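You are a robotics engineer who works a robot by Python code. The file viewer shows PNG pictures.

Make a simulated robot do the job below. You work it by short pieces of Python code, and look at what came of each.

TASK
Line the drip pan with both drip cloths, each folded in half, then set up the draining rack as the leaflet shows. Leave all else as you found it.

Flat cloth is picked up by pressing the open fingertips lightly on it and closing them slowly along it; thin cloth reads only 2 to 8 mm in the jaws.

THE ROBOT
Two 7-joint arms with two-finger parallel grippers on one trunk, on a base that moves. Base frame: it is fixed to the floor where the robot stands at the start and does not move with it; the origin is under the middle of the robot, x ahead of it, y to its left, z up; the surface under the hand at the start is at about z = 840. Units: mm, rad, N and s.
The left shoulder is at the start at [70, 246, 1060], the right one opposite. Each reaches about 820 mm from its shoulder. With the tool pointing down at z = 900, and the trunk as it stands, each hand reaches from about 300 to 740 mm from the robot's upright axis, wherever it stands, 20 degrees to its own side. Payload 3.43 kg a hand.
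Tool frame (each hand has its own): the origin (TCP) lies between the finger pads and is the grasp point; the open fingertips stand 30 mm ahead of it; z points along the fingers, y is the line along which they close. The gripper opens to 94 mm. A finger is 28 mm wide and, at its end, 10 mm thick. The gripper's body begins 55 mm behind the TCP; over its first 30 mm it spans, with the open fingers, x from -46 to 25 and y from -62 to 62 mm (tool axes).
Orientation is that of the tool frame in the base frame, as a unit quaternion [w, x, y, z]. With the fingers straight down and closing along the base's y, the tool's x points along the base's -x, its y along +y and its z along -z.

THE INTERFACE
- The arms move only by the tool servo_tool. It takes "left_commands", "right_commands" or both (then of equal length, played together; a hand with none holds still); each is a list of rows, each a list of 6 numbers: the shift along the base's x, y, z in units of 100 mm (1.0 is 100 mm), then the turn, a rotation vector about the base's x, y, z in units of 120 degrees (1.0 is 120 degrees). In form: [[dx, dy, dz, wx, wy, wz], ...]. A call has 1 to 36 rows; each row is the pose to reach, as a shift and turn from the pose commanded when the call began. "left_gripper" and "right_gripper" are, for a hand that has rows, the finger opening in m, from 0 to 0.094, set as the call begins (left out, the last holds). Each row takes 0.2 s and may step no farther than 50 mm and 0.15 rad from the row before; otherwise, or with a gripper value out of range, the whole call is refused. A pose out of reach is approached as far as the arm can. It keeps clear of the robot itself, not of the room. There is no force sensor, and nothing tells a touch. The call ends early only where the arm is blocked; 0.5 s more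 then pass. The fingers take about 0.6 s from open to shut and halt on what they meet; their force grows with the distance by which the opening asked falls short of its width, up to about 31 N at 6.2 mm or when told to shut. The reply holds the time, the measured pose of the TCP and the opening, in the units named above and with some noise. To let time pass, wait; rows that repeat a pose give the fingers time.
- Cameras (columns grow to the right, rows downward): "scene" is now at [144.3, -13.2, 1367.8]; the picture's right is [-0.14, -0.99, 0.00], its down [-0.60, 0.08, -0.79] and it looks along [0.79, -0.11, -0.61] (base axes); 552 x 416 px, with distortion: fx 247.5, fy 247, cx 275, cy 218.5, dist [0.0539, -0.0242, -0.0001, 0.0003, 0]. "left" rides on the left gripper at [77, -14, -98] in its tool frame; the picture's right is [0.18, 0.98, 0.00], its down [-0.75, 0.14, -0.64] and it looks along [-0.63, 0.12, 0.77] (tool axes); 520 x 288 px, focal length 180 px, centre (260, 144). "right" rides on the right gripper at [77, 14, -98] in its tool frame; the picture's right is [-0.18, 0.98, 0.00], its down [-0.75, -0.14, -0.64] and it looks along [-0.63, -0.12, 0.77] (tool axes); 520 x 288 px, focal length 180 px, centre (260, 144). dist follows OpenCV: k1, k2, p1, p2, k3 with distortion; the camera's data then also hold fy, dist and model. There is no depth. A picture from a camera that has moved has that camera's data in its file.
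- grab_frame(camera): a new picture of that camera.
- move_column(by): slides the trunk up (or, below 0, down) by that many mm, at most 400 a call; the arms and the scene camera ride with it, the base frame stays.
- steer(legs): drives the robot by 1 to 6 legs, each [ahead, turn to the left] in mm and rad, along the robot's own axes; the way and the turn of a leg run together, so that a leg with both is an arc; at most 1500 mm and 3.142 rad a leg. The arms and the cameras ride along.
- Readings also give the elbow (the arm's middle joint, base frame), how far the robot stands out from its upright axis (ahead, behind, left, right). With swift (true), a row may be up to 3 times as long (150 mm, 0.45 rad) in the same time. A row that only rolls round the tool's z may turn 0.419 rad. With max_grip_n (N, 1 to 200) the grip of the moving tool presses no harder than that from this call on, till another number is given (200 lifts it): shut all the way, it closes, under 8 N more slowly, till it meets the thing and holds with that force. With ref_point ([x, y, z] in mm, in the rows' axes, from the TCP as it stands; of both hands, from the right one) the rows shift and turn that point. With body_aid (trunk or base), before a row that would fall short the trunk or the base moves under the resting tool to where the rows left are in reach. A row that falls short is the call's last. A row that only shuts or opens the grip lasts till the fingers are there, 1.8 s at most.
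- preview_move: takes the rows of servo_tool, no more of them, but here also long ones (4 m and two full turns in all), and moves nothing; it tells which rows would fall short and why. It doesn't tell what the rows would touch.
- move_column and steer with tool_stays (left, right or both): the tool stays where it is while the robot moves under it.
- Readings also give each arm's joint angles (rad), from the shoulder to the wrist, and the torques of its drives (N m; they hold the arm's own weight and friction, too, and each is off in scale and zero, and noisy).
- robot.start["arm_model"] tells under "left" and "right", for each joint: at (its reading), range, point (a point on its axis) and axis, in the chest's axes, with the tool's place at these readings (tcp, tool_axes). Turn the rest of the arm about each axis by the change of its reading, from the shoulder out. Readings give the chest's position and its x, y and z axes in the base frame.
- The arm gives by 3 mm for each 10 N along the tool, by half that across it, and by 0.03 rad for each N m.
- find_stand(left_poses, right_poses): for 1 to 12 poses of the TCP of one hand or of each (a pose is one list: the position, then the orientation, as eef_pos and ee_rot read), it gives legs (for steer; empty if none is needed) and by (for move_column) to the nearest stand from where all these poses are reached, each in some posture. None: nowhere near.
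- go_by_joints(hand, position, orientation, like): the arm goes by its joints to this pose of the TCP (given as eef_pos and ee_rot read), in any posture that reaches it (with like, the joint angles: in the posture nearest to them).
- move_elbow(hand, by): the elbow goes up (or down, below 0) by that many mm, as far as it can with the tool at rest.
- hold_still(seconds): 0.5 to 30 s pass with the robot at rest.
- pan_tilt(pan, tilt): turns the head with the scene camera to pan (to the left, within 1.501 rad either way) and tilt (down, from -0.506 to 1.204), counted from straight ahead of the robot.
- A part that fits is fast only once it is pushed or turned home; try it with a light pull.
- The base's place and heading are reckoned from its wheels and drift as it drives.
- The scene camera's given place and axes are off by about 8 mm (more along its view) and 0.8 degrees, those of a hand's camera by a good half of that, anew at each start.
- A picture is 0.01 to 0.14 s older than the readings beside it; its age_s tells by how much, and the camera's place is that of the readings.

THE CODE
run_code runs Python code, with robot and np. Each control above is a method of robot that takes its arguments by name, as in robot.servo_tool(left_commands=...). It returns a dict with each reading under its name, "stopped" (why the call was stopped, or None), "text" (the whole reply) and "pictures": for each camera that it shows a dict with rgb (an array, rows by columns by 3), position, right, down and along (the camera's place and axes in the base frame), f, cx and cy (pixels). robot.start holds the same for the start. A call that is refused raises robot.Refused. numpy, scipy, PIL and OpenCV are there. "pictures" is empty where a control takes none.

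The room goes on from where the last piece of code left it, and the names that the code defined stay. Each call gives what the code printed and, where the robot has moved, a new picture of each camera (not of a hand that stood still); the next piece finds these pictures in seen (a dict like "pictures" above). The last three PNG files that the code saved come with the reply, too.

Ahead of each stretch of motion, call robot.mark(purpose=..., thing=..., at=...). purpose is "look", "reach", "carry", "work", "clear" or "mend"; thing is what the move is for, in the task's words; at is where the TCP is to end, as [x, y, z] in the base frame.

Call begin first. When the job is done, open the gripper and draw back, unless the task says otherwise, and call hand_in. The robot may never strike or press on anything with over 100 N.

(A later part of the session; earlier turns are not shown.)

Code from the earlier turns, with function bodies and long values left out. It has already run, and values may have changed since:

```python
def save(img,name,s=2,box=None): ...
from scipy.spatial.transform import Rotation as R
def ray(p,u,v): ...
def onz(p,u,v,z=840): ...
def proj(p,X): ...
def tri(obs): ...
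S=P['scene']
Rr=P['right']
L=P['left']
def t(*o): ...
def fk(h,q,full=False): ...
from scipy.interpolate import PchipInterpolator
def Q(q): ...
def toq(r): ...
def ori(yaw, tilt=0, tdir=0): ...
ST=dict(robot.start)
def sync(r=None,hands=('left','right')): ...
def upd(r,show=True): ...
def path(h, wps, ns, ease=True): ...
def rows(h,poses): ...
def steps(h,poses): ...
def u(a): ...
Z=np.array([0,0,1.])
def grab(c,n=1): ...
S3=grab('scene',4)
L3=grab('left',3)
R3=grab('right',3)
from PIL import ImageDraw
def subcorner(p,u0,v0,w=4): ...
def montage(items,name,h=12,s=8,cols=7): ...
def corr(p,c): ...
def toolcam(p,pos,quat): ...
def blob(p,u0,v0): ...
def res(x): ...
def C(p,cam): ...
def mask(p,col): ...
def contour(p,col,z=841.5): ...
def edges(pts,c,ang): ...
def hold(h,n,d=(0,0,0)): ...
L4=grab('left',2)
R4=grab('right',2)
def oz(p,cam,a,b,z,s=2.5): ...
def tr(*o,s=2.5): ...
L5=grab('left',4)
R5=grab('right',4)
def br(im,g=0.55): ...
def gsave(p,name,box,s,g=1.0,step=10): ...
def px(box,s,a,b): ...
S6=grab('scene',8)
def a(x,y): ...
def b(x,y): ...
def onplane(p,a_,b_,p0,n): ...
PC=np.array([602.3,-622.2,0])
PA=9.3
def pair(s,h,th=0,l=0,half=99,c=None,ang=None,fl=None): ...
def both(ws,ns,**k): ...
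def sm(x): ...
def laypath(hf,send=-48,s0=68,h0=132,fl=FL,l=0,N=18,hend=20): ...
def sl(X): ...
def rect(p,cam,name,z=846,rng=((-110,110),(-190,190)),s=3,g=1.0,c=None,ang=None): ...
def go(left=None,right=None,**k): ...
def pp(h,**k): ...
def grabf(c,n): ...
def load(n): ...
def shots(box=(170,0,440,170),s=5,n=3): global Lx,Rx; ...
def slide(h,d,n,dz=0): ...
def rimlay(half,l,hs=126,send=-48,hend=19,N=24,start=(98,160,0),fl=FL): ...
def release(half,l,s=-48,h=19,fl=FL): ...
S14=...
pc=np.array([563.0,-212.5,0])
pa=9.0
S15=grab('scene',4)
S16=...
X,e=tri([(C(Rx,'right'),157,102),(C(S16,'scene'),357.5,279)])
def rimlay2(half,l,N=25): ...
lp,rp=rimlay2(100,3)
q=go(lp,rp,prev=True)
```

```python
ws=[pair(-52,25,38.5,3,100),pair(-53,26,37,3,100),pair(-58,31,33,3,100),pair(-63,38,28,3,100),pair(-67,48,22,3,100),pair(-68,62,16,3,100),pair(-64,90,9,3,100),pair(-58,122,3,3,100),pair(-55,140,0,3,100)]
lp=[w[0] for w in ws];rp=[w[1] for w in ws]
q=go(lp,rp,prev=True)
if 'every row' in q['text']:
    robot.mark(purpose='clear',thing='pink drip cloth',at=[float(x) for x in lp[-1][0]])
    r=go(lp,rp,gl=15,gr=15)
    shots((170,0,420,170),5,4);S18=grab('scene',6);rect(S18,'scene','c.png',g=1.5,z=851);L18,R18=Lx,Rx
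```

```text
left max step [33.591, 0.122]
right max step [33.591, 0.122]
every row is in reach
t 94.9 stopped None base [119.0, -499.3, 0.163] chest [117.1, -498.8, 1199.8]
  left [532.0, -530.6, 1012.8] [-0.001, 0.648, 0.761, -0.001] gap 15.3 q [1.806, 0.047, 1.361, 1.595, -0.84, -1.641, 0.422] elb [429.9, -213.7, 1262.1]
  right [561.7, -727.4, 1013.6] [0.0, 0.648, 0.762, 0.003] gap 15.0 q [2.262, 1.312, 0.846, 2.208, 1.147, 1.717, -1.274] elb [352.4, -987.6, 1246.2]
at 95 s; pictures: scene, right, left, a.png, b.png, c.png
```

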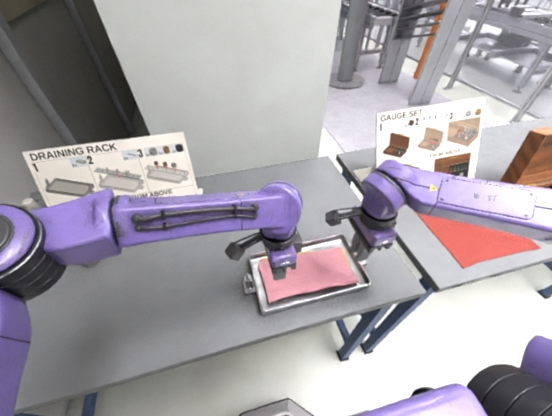

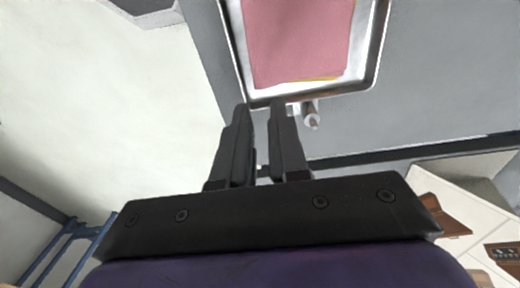

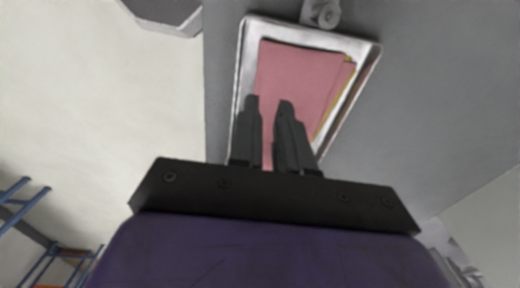

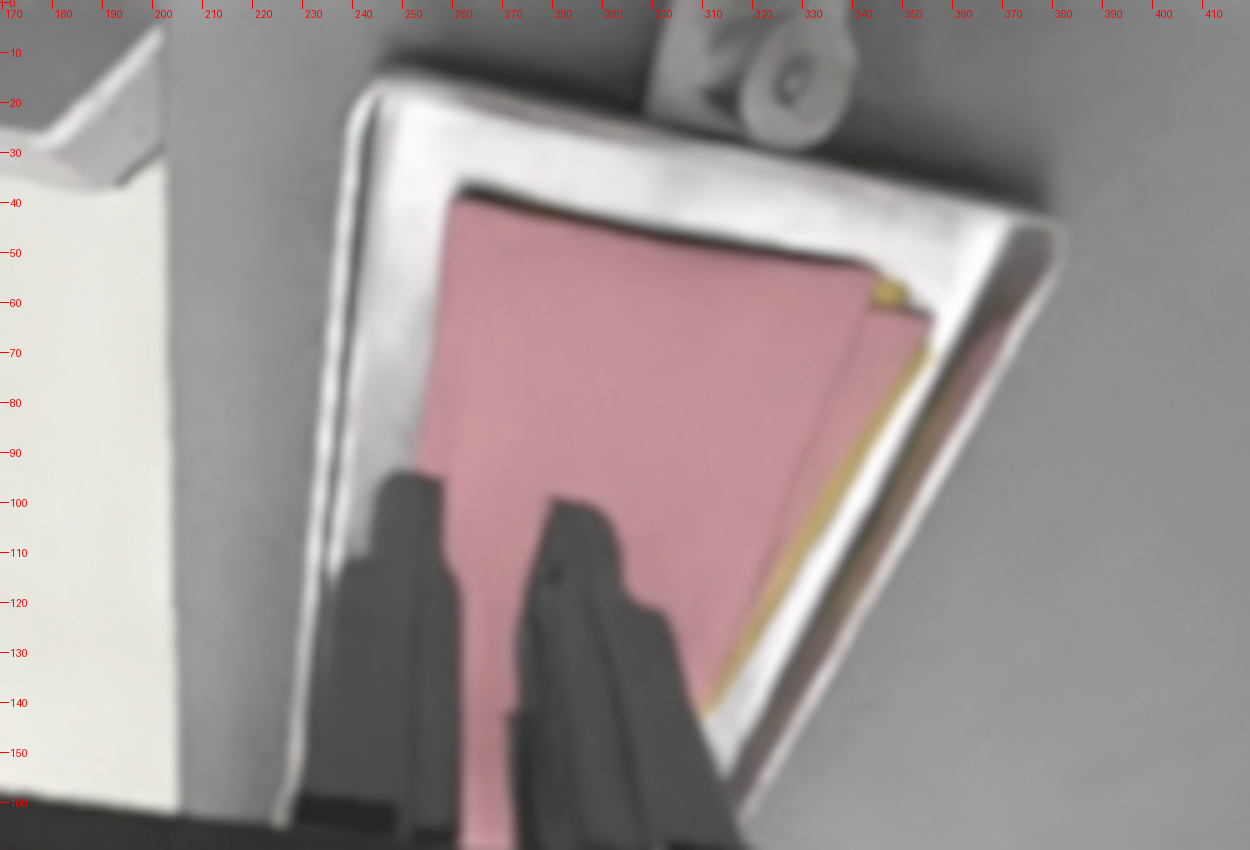

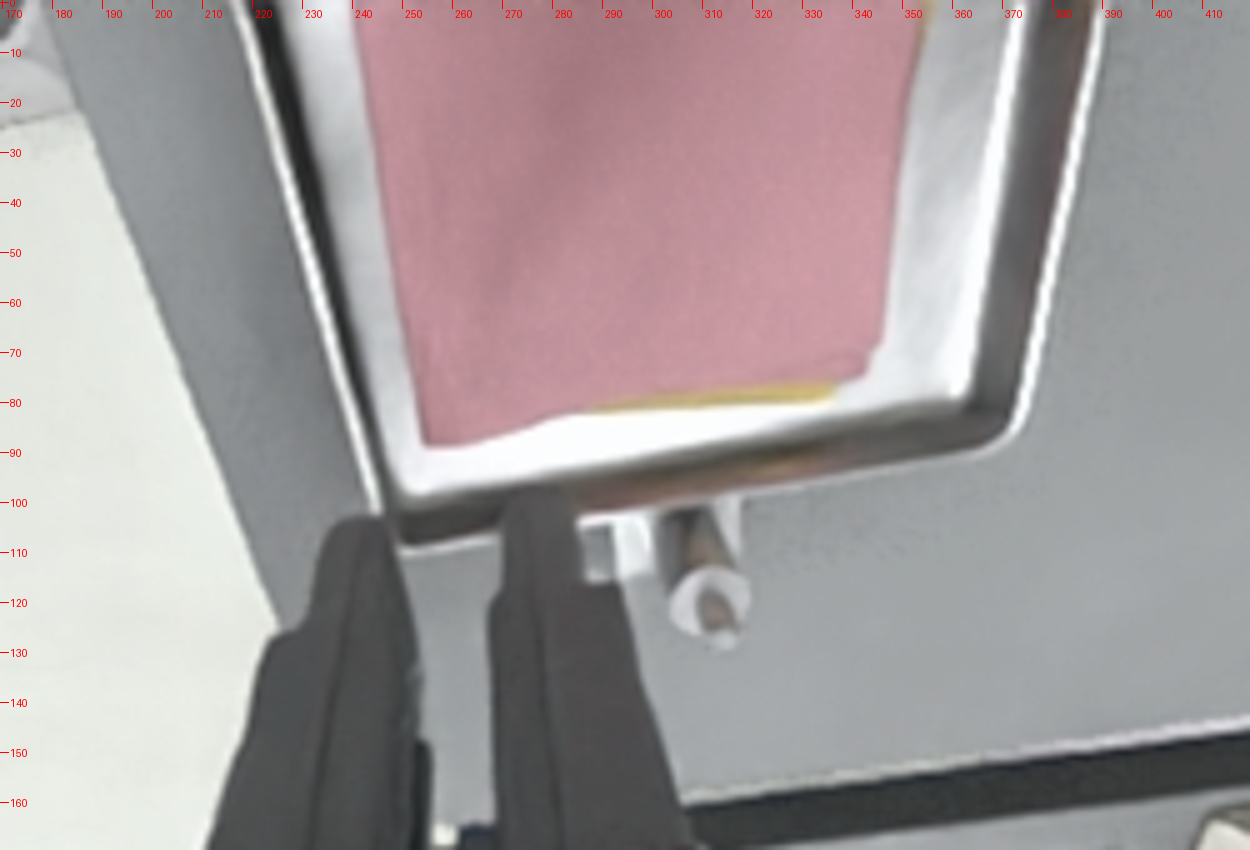

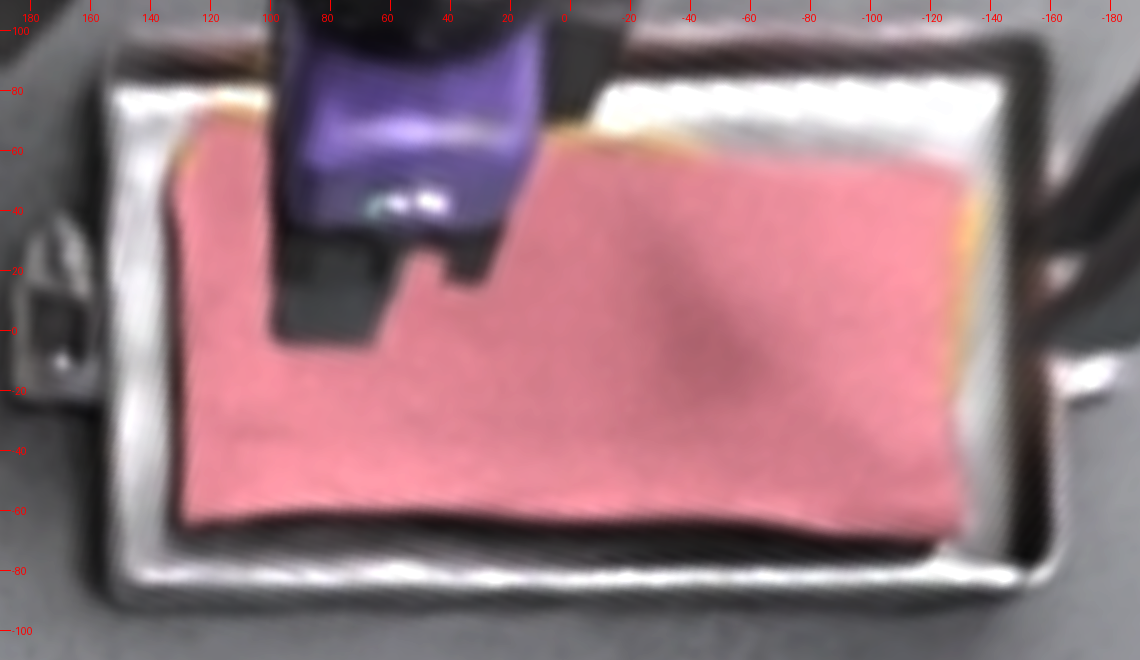

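```python
gsave(S18,'a.png',(240,230,385,320),9,1.2)
cS=C(S18,'scene');cR=C(R18,'right');cL=C(L18,'left')
uv=proj(cS,PC-68*u(PA)-132*u(PA+90)+851*Z)[0];X,e=tri([(cR,254.5,88.5),(cS,*uv)]);print('pink right fold',sl(X),e)
uv=proj(cS,PC-65*u(PA)+129*u(PA+90)+851*Z)[0];X,e=tri([(cL,260,39),(cS,*uv)]);print('pink left fold',sl(X),e)
print('torso corner',tri([(C(L5,'left'),45,173),(C(R5,'right'),62,160)]))
gsave(L5,'b.png',(340,65,520,140),8,1.0);gsave(L3,'c.png',(370,105,520,195),9,1.0)
```

```text
pink right fold [ -72.  -126.   860.7] [array([0. , 0.9]), array([-0.4,  0.1])]
pink left fold [-65.7 128.9 852.8] [array([-0. , -0.2]), array([ 0.1, -0. ])]
torso corner (array([ 135.3, -151.2,  903.8]), [array([ 1.6, -0.9]), array([-1.5,  1. ])])
at 95 s; pictures: a.png, b.png, c.png
```

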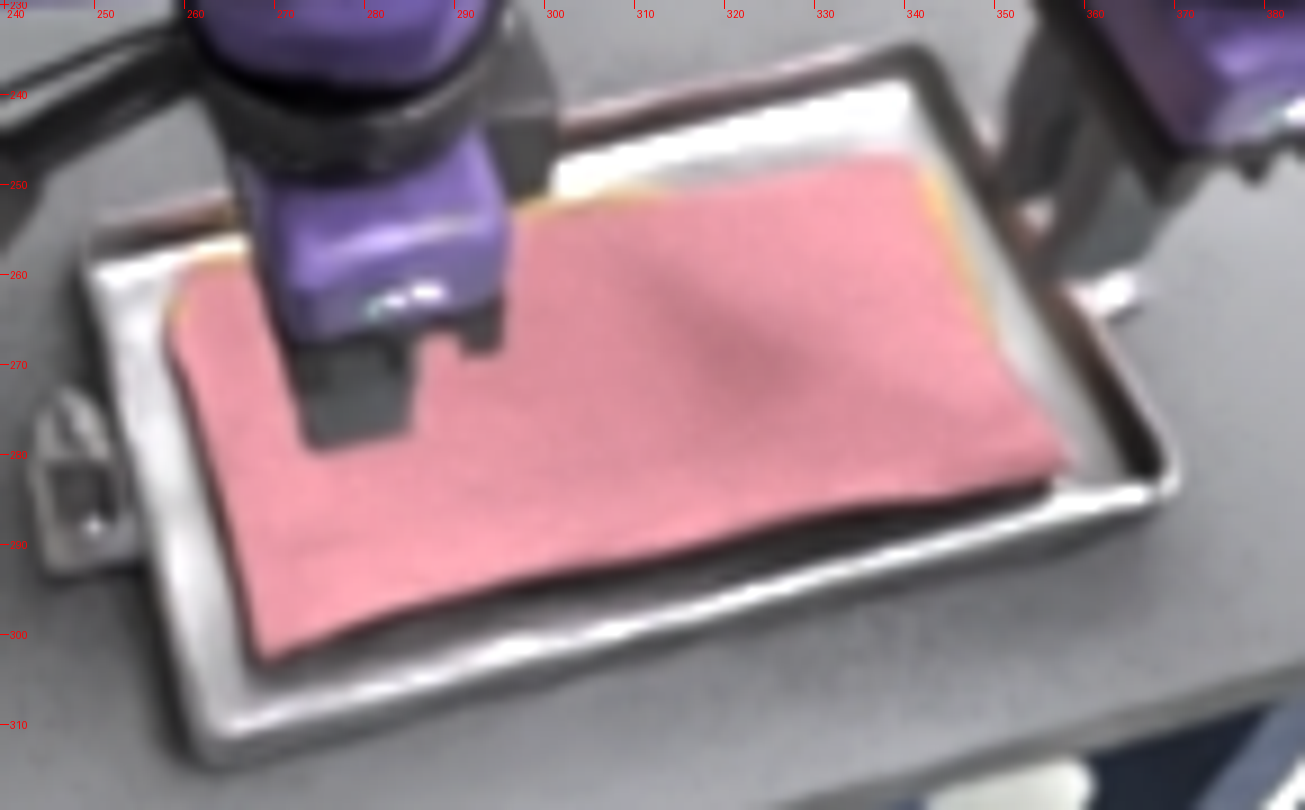

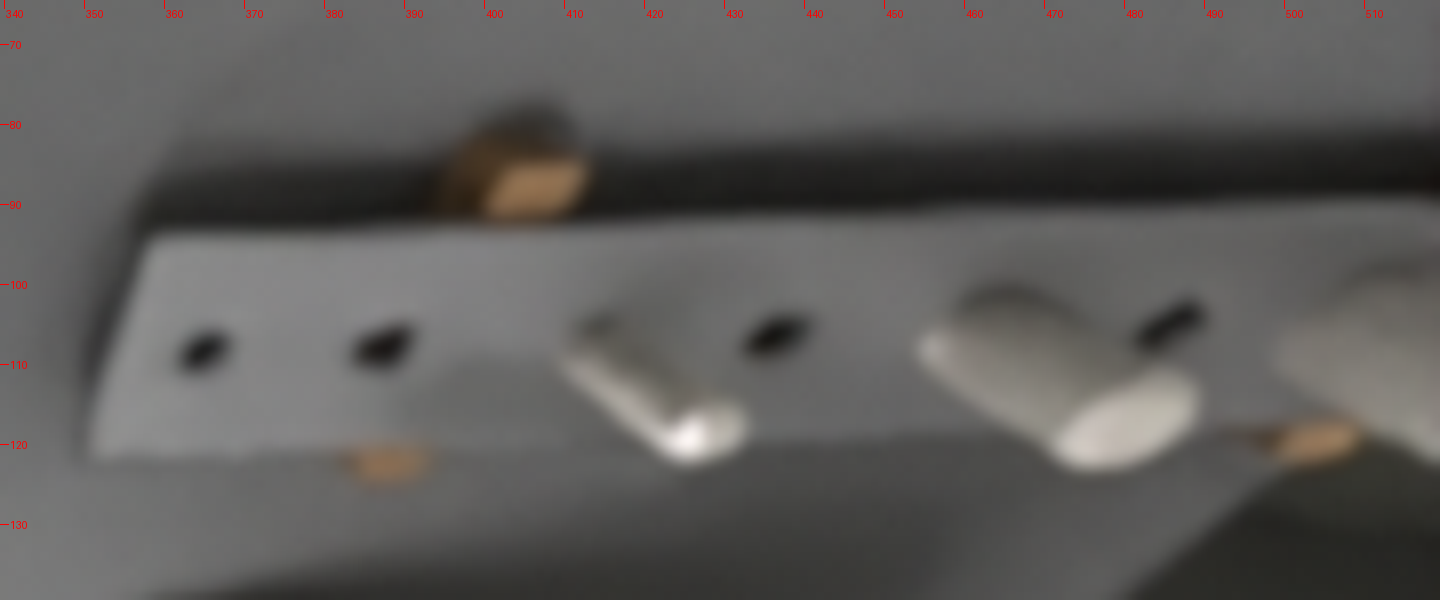

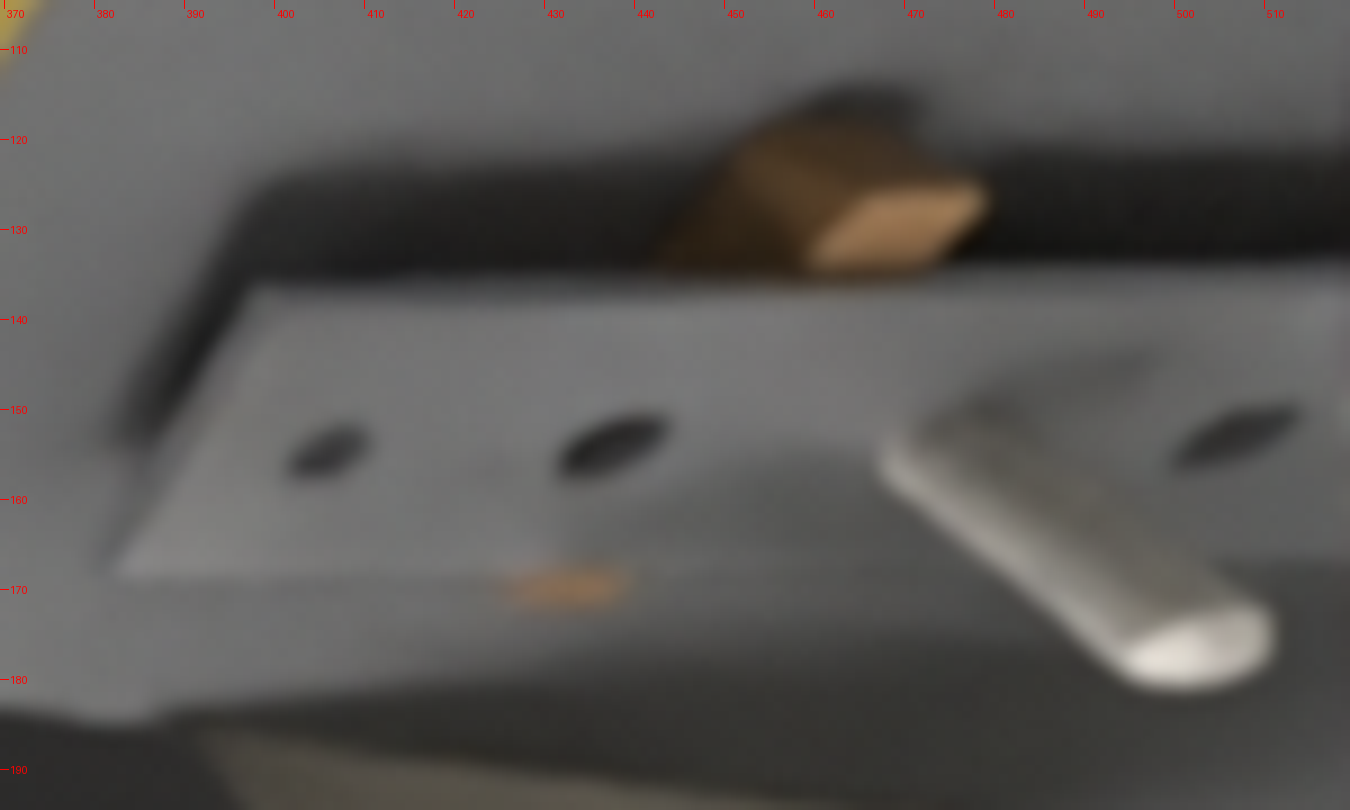

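```python
c5=C(L5,'left');c3=C(L3,'left');c0=C(S,'scene');cr0=C(Rr,'right');cl0=C(L,'left')
def s8(x,y): return (c0,100+(x+.5)/8-.5,180+(y+.5)/8-.5)
TA=9.2
def tb(X): return np.array([X@u(TA),X@u(TA+90),X[2]])
F={}
for nm,o in dict(h1=[(c5,365,108.5),(c3,405.8,154.8),s8(654,568),(cr0,407.7,106.1)],h2=[(c5,387.5,107.8),(c3,437.7,154),s8(629,501),(cr0,409.3,120.9)],
   h3=[(c5,436.5,106.3),(c3,507,153)],pt1=[(c5,427.5,118.5),(c3,502.5,176.3),s8(582,358)],pt2=[(c5,480.3,117),s8(535,248)],
   cl=[(c5,358,93.5),(c3,398,137),s8(592,637)],cr=[(c5,350.5,122),(c3,382,168.5),s8(748,580)],
   wl=[(c5,406.5,88),(c3,469,129.5),s8(528,510)],wr=[(c5,388,122.3),(c3,432.5,169.7),s8(714,452)],wr2=[(c5,504,119.7),s8(592,185)]).items():
    X,e=tri(o);F[nm]=X;print(nm,X,tb(X),e)
zt=F['h2'][2]
for nm,X in dict(h4=onz(c5,486,105,zt),p1=onz(c5,414.5,107,zt),p2=onz(c5,463,106,zt),pt3=onz(*s8(497,150),F['pt2'][2]),fl=onz(*s8(425,125),zt),fr=onz(*s8(538,100),zt),e1=onz(c5,515,90,zt),e2=onz(c5,470,118.5,zt)).items():F[nm]=X;print(nm,X,tb(X))
print('leaflet',tb(oz(S,'scene',528,600,840)),tb(oz(S,'scene',829,538,840)))
c14=C(S14,'scene');c3s=C(S3,'scene')
X,e=tri([(c3s,202.3,126.5),(c14,22.5,151.5)]);print('leaflet top left',tb(X),e)
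X,e=tri([(c3s,333,114),(c14,184,131.5)]);print('leaflet top right',tb(X),e)
print('legs',tb(oz(S6,'scene',160,1040,300)),tb(oz(S6,'scene',873,880,0)), tb(onz(C(S14,'scene'),92,416,300)))
print('base',[ (R.from_euler('z',-0.163).apply(onz(C(L18,'left'),*q,280)-[119,-499.3,0])) for q in[(178,28),(202,7),(140,20)]])
```

```text
h1 [688.5 182.2 862.8] [708.8  69.8 862.8] [array([ 0.1, -0.1]), array([0.4, 0.2]), array([0.3, 0.1]), array([ 0.2, -0.1])]
h2 [725.9 196.9 862.4] [748.   78.3 862.4] [array([ 0.2, -0. ]), array([0.1, 0.2]), array([0.2, 0.4]), array([0.4, 0.3])]
h3 [804.1 228.8 863.2] [830.4  97.2 863.2] [array([ 0., -0.]), array([-0.1,  0. ])]
pt1 [769.4 212.8 898.8] [793.5  87.  898.8] [array([0.6, 0.2]), array([0.4, 0.3]), array([0.1, 0.4])]
pt2 [845.3 244.  900.3] [873.4 105.7 900.3] [array([0.7, 0.3]), array([0. , 0.3])]
cl [660.  200.1 859.4] [683.5  92.  859.4] [array([-0.1,  0.2]), array([0.8, 0.2]), array([0. , 0.3])]
cr [681.9 149.4 860.8] [697.   38.5 860.8] [array([-0.6, -0.7]), array([0.2, 0.1]), array([ 0.2, -0.5])]
wl [732.7 236.  857. ] [761.  115.9 857. ] [array([ 0.5, -0. ]), array([0.7, 0.6]), array([0.1, 0.5])]
wr [754.2 171.  858.9] [771.8  48.2 858.9] [array([-0. ,  0.2]), array([0.9, 0.1]), array([0.1, 0.3])]
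wr2 [955.9 250.8 859.6] [983.7  94.7 859.6] [array([0.2, 0.1]), array([0. , 0.1])]
h4 [885.  260.  862.4] [915.2 115.2 862.4]
p1 [769.6 214.3 862.4] [794.   88.5 862.4]
p2 [848.8 244.9 862.4] [877.1 106.  862.4]
pt3 [926.2 275.3 900.3] [958.3 123.7 900.3]
fl [1017.6  337.1  862.4] [1058.4  170.   862.4]
fr [1033.7  288.5  862.4] [1066.5  119.6  862.4]
e1 [899.8 294.9 862.4] [935.4 147.2 862.4]
e2 [887.8 231.2 862.4] [913.4  86.3 862.4]
leaflet [757.1 -14.3 840. ] [ 758.1 -440.5  840. ]
leaflet top left [ 914.6  -15.8 1101.5] [array([-0. , -0.1]), array([0.1, 0.1])]
leaflet top right [ 916.3 -440.2 1100.4] [array([-0.1, -0.3]), array([0.2, 0.3])]
legs [405.8 131.2 300. ] [ 388.9 -956.5    0. ] [410.5 115.9 300. ]
base [array([  81.5, -197.8,  280. ]), array([ 176.3, -113. ,  280. ]), array([ -60. , -197.5,  280. ])]
at 95 s; pictures: none, as the robot has not moved
```

```python
robot.mark(purpose='reach',thing='black ring of the draining rack',at=[511,273,950])
r=upd(robot.steer(legs=[[0,0.977],[255,0]]));sync(r);print([ (k,r[k]) for k in r if k in('stands out','stopped')])
S19=grab('scene',4);save(S19['rgb'],'a.png',2.5)
```

```text
t 99.4 stopped None base [227.3, -262.4, 1.124] chest [226.7, -267.9, 1199.8]
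  left [489.6, 55.9, 1012.5] [0.0, 0.222, 0.975, -0.001] gap 15.3 q [1.81, 0.049, 1.36, 1.599, -0.84, -1.639, 0.422] elb [172.8, 152.3, 1262.0]
  right [668.6, -32.0, 1012.4] [-0.001, 0.22, 0.975, 0.002] gap 15.0 q [2.262, 1.314, 0.845, 2.206, 1.148, 1.719, -1.276] elb [761.7, -351.0, 1244.6]
[('stopped', None), ('stands out', [462.0, 272.0, 309.0, 594.0])]
at 99 s; pictures: scene, right, left, a.png
```

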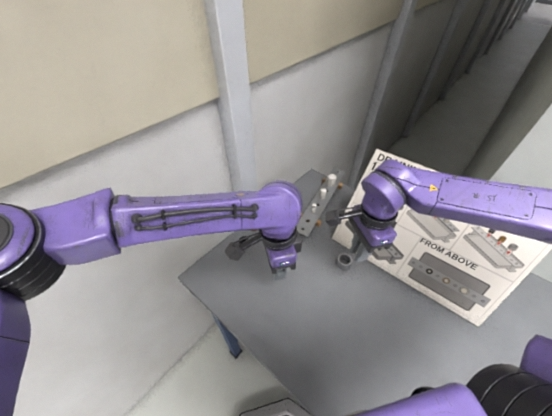

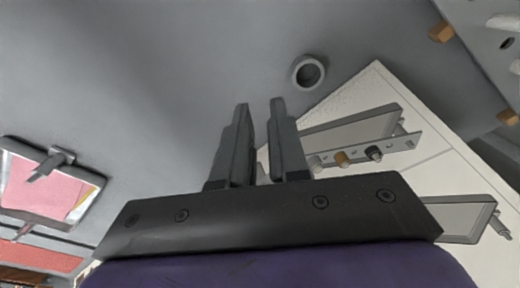

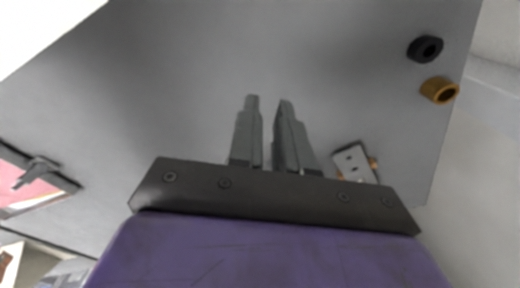

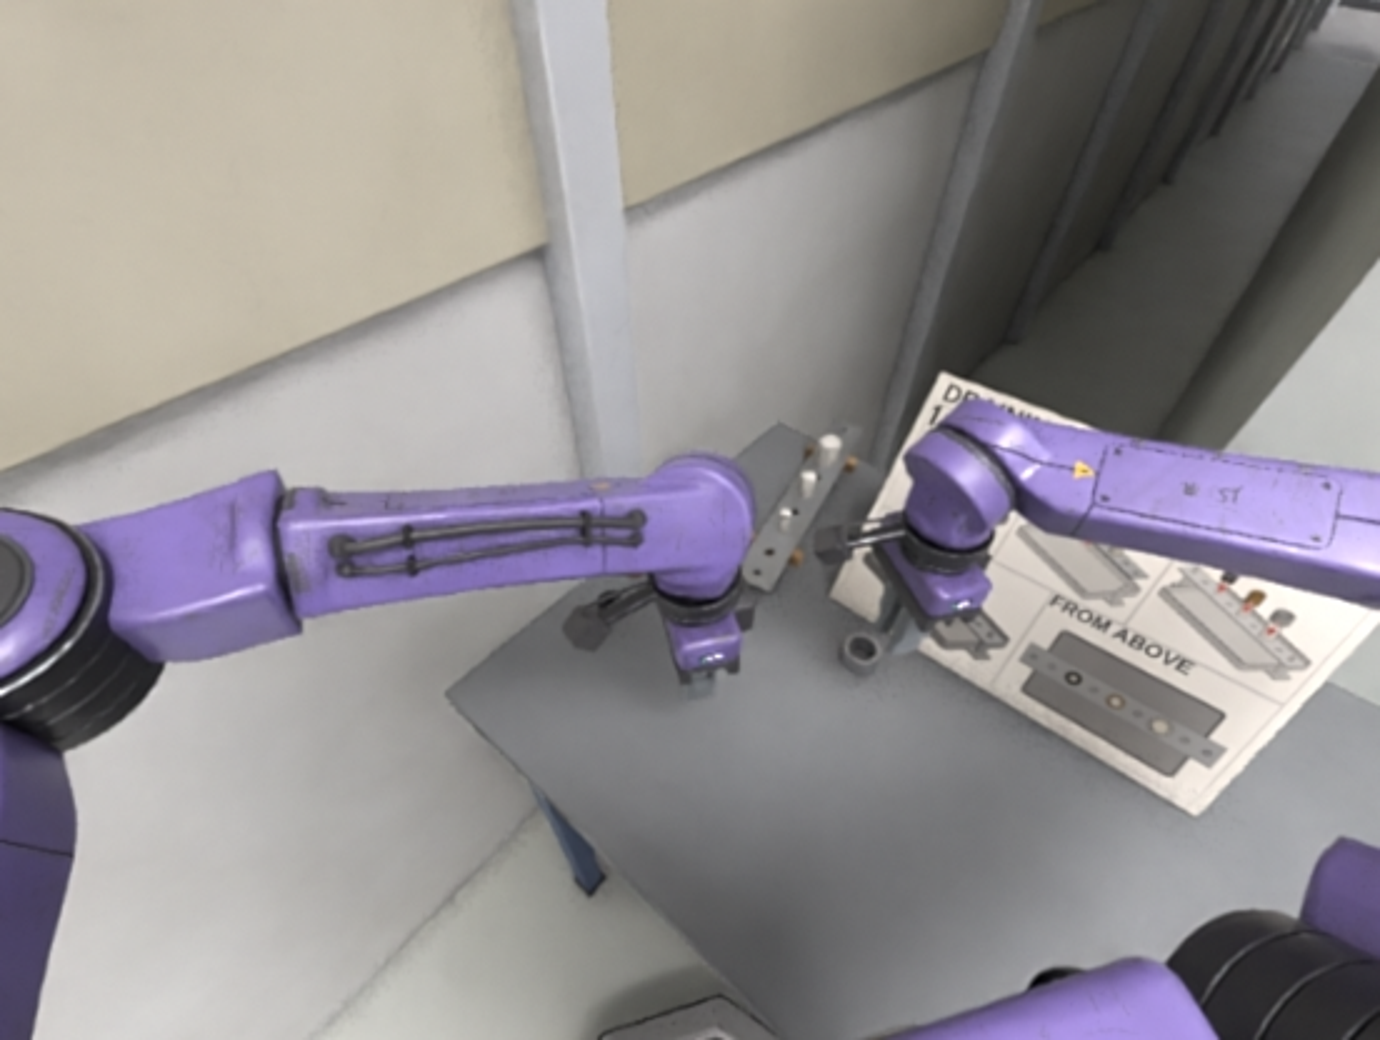

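```python
g=robot.grab_frame(camera='left');print([k for k in g]);print(g['text'][:600])
L19=grab('left',6);R19=grab('right',6)
gsave(L19,'a.png',(395,20,475,115),12,0.6);gsave(R19,'b.png',(275,40,440,185),8,1.0);gsave(S19,'c.png',(395,200,552,330),8,1.0)
```

```text
['stopped', 'text', 'taken', 'pictures']
taken
at 99 s; pictures: a.png, b.png, c.png
```

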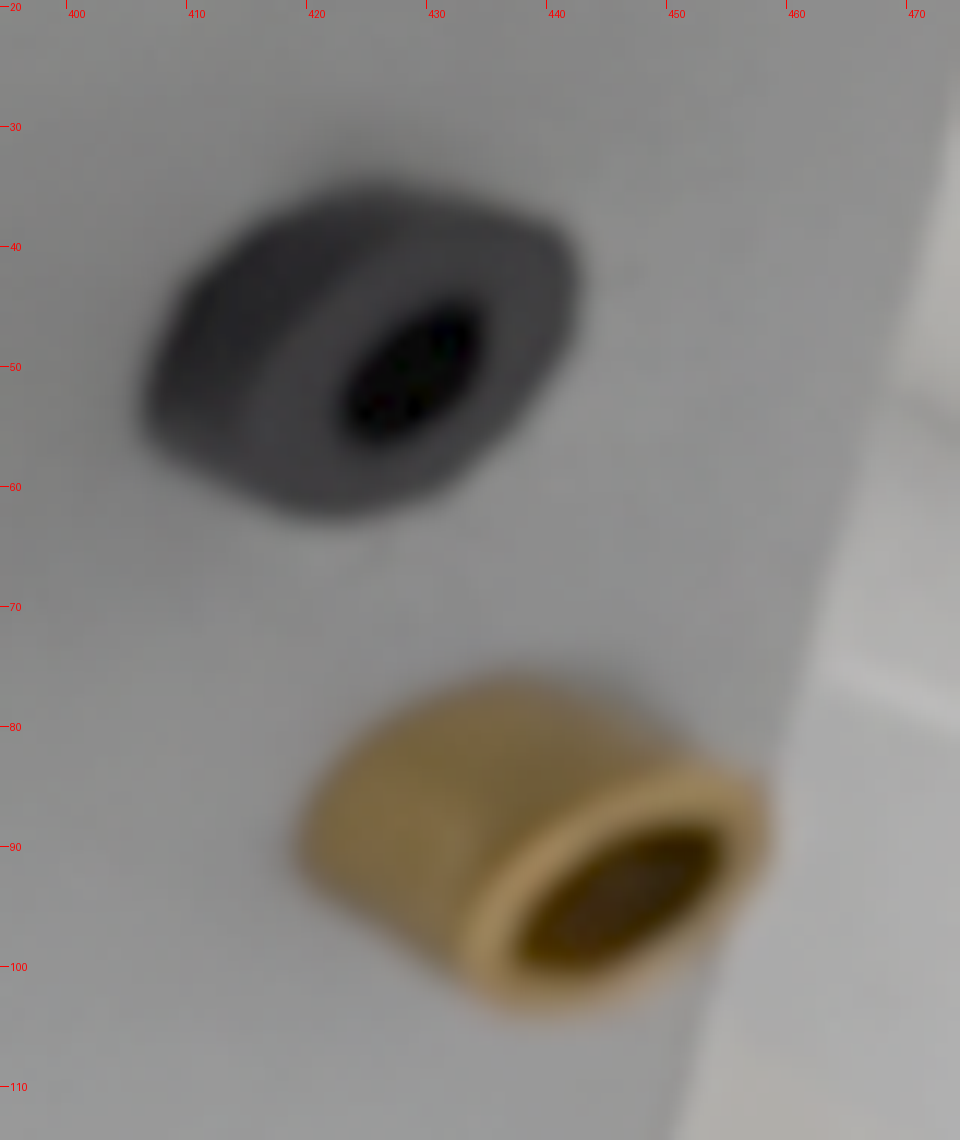

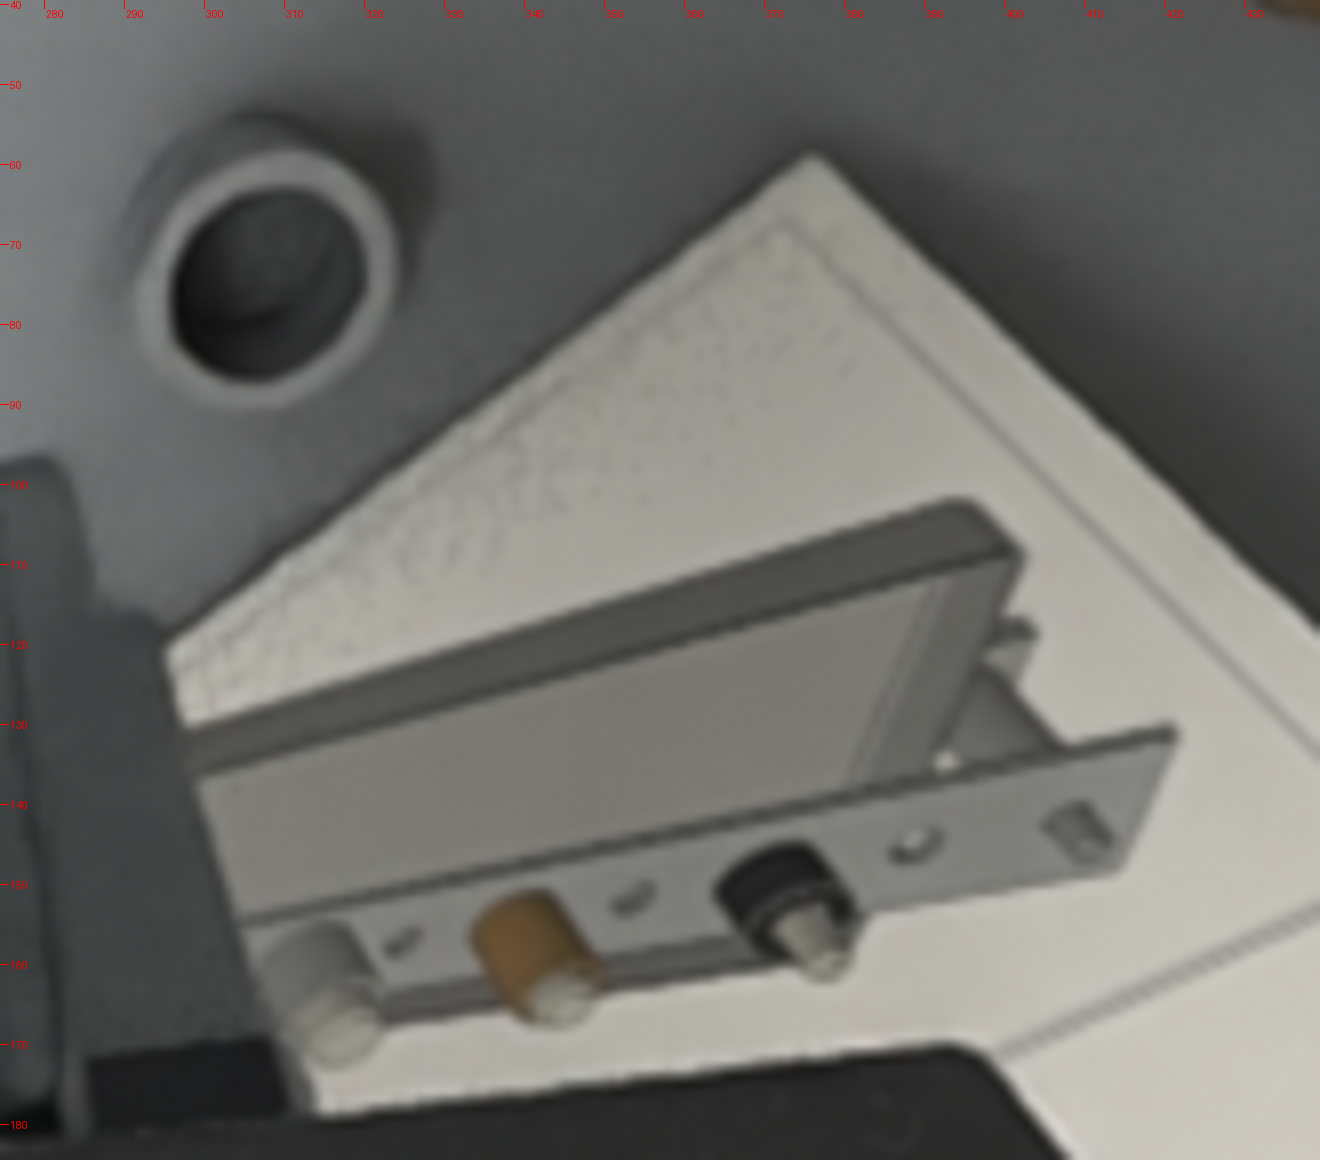

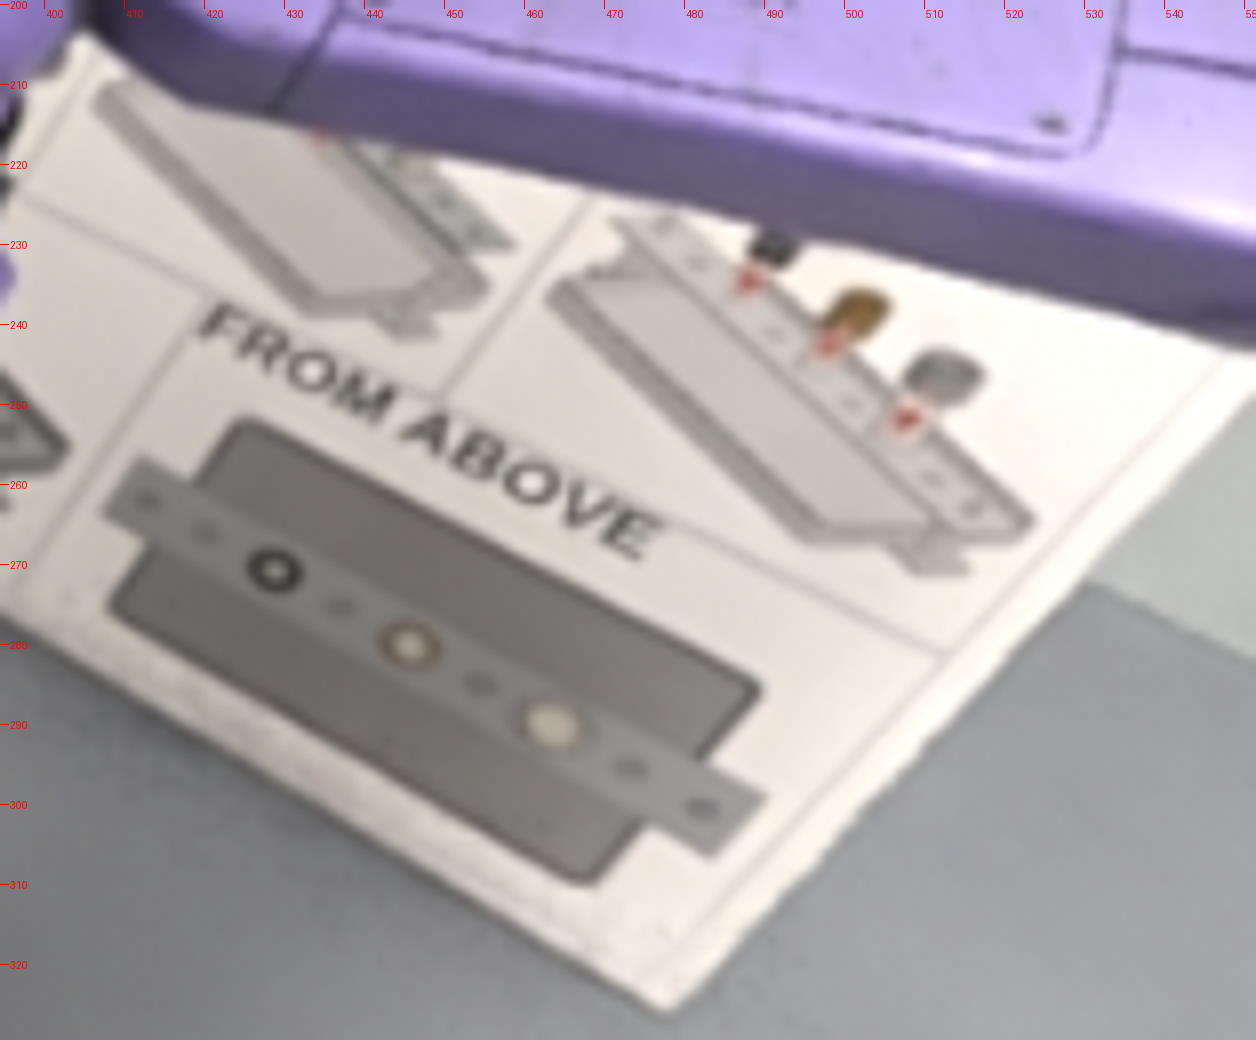

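```python
from scipy.ndimage import map_coordinates,gaussian_filter
def circ(c,r,n=48,nrm=None):
    t=np.linspace(0,2*np.pi,n,endpoint=False);return np.array(c)+r*np.stack([np.cos(t),np.sin(t),0*t],1)
def over(p,cam,curves,box,s,name,g=0.8,cal=True):
    im=gsave(p,name,box,s,g);d=ImageDraw.Draw(im);cp=C(p,cam) if cal else p
    for i,cv in enumerate(curves):
        uv=(proj(cp,cv)-box[:2]+.5)*s
        for x,y in uv:d.ellipse([x-1.2,y-1.2,x+1.2,y+1.2],fill=[(255,0,0),(0,255,0),(0,120,255),(255,0,255)][i%4])
    im.save(name);return im
def gray(p,sig=0.6): return gaussian_filter(np.asarray(p['rgb'],float).mean(2),sig)
def edgescore(g,cp,c,r,sign,w=0.9,sel=None):
    a=proj(cp,circ(c,r-w));b=proj(cp,circ(c,r+w))
    ok=(a[:,1]>1)&(b[:,1]>1)&(a[:,0]<g.shape[1]-2)&(b[:,0]<g.shape[1]-2)
    if sel is not None: ok&=sel(a)
    d=(map_coordinates(g,b[:,::-1].T,order=3,prefilter=False)-map_coordinates(g,a[:,::-1].T,order=3,prefilter=False))*sign
    return (np.sign(d)*np.sqrt(abs(d)+1))[ok].mean() if ok.any() else 0
from scipy.optimize import minimize
def fitcirc(views,c0,r0,sign=1,fixz=False,fixr=False,w=0.9):
    gs=[(gray(p),C(p,cam)) for p,cam in views]
    def un(x): return np.array([x[0],x[1],c0[2] if fixz else x[2]]),(r0 if fixr else x[3])
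    def f(x):
        c,r=un(x);return -sum(edgescore(g,cp,c,r,sign,w) for g,cp in gs)
    x0=np.array([*c0,r0],float);best=minimize(f,x0,method='Nelder-Mead',options=dict(initial_simplex=np.vstack([x0,x0+np.eye(4)*1.5]),xatol=0.02,fatol=1e-3))
    return (*un(best.x),best.fun)
print('black',tri([(c3,330.7,21.7),(cl0,207.7,68.9),(c5,303.5,10.5),(c0,127.8,309.6)]))
print('brown',tri([(cl0,223.3,105.7),(c0,120.6,285.4),(c3,443.5,10)]))
print('grey',tri([(C(R3,'right'),476.5,74.5),(C(R5,'right'),396,45.5),(c0,239,241.3),(cl0,98.5,129)]))
for z in(856,858,860,862):print(z,onz(C(L19,'left'),428.8,50.5,z))
print(onz(C(L19,'left'),446,94.3,868),onz(C(R19,'right'),308,74.8,866),onz(C(S19,'scene'),344.5,259.5,866))
```

```text
black (array([514.1, 272. , 861.5]), [array([-0.4, -0.4]), array([-0.3,  1.1]), array([-0.9, -1.8]), array([ 0.6, -0.2])])
brown (array([579.3, 305.8, 872.1]), [array([-0.6,  0.7]), array([ 0.1, -0.3]), array([-1.6, -3.2])])
grey (array([702.3,  18.4, 863.6]), [array([-3. ,  0.1]), array([-0.8,  0.8]), array([-0.4,  0. ]), array([0.1, 1. ])])
856 [528.2 269.3 856. ]
858 [527.3 267.8 858. ]
860 [526.4 266.3 860. ]
862 [525.5 264.8 862. ]
[594.3 303.3 868. ] [711.6  11.7 866. ] [710.9  10.8 866. ]
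at 99 s; pictures: none, as the robot has not moved
```

```python
for nm,views,c_,r_ in(('black out',[(L19,'left')],[525.5,264.8,861.5],19),('grey in',[(R19,'right')],[711.6,11.7,864],16)):
    print(nm,fitcirc(views,c_,r_,fixz=True))
print('black in',fitcirc([(L19,'left')],[525.5,264.8,861.5],8,fixz=True),'brown in',fitcirc([(L19,'left')],[593,302,871],12,fixz=True))
def rob(x,y,z):
    bx,by,h=ST['robot x, y, heading'];return np.array([bx+x*np.cos(h)-y*np.sin(h),by+x*np.sin(h)+y*np.cos(h),z])
def hd(): return np.degrees(ST['robot x, y, heading'][2])
BK=np.array([525.7,265,0])
lp=path('left',[(rob(385,240,1030),ori(hd()-15))],[15])
rp=path('right',[(np.array([580,170,1005.]),ori(2)),(BK+925*Z,ori(14))],[8,7])
q=go(lp,rp,prev=True)
if 'every row' in q['text']:
    robot.mark(purpose='reach',thing='black ring of the draining rack',at=[float(x) for x in rp[-1][0]])
    r=go(lp,rp,gl=80,gr=62)
    R20=grab('right',5);gsave(R20,'a.png',(180,0,360,150),7,0.6)
```

```text
black out (array([524.5, 262.8, 861.5]), np.float64(16.935648598878863), np.float64(-3.6248054519683524))
grey in (array([713.2,  11.1, 864. ]), np.float64(16.077656190670957), np.float64(-6.398067643926846))
black in (array([526.3, 265.4, 861.5]), np.float64(7.00268187910622), np.float64(-3.2804040364494718)) brown in (array([593. , 301.1, 871. ]), np.float64(10.502698265069963), np.float64(-4.713587304521253))
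left max step [33.899, 0.131]
right max step [33.353, 0.06]
every row is in reach
t 103.0 stopped None base [227.2, -262.5, 1.124] chest [226.8, -265.2, 1200.1]
  left [177.0, 191.2, 1031.3] [0.0, -0.418, 0.908, 0.001] gap 80.4 q [2.262, 1.171, 0.909, 2.269, -0.876, -1.681, 1.246] elb [-148.3, 121.3, 1274.0]
  right [526.1, 266.9, 926.6] [0.0, -0.122, 0.993, -0.001] gap 62.3 q [1.656, 0.079, 1.093, 0.935, 1.503, 1.489, -1.918] elb [601.6, -45.0, 1209.8]
at 103 s; pictures: scene, right, left, a.png
```

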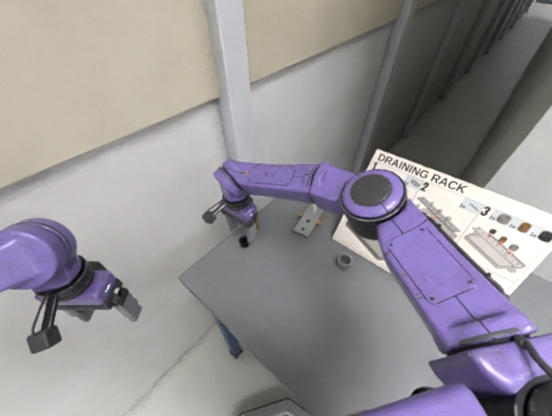

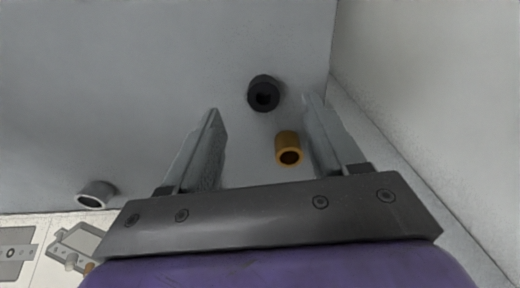

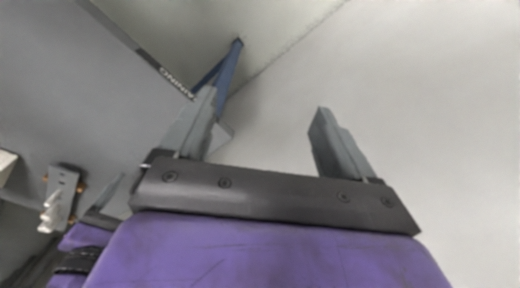

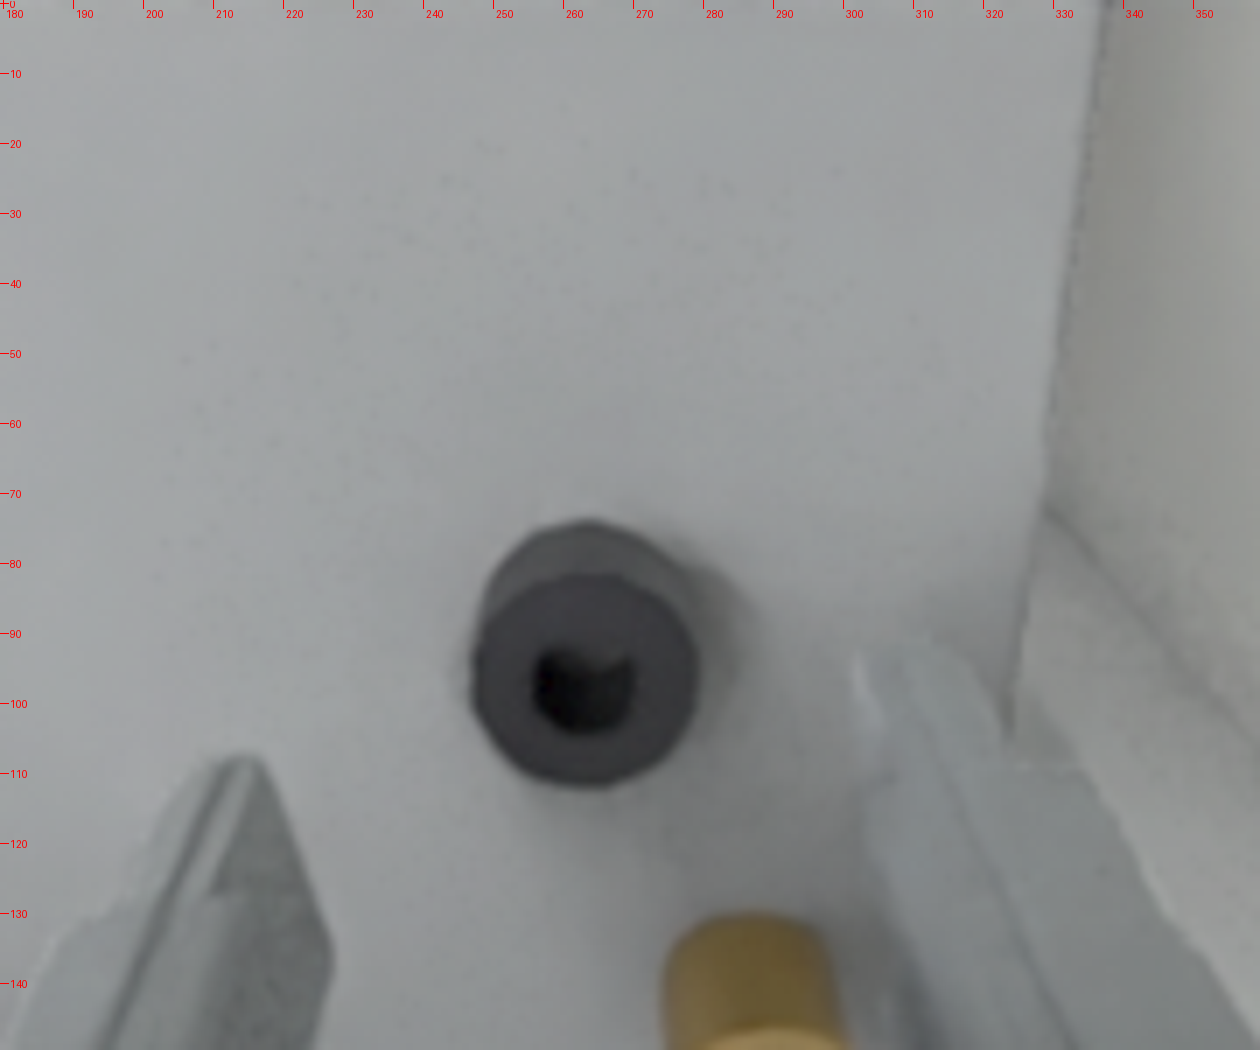

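```python
cR=C(R20,'right')
for z in(858,860,862):
    pts=np.array([onz(cR,*q,z) for q in[(246.8,97),(279.3,96.5),(263,81.5),(263.3,112.2)]]);c_=pts.mean(0)
    print(z,c_,np.linalg.norm(pts-c_,axis=1),'bottom near edge',onz(cR,263.3,73.6,840), 'hole',np.linalg.norm(onz(cR,255.6,97.5,z)-onz(cR,270.2,97.5,z)))
c_,r_,_=fitcirc([(R20,'right')],[525,266,860],16.5,fixz=True);print(c_,r_)
over(R20,'right',[circ(c_,r_),circ([*c_[:2],840],r_),circ(c_,7.3)],(230,60,300,125),14,'a.png',0.6)
print(tri([(cR,263,97.3),(C(L19,'left'),428.8,50.5)]))
```

```text
858 [527.  267.2 858. ] [15.6 15.4 15.2 16.2] bottom near edge [510.9 266.4 840. ] hole 13.965633454852716
860 [526.1 267.1 860. ] [15.4 15.3 15.  16. ] bottom near edge [510.9 266.4 840. ] hole 13.792289207409969
862 [525.1 267.  862. ] [15.2 15.1 14.8 15.8] bottom near edge [510.9 266.4 840. ] hole 13.61894495996728
[526.5 267.  860. ] 15.74030250835327
(array([526.8, 267.1, 858.9]), [array([-0. ,  0.1]), array([-0. , -0.1])])
at 103 s; pictures: a.png
```

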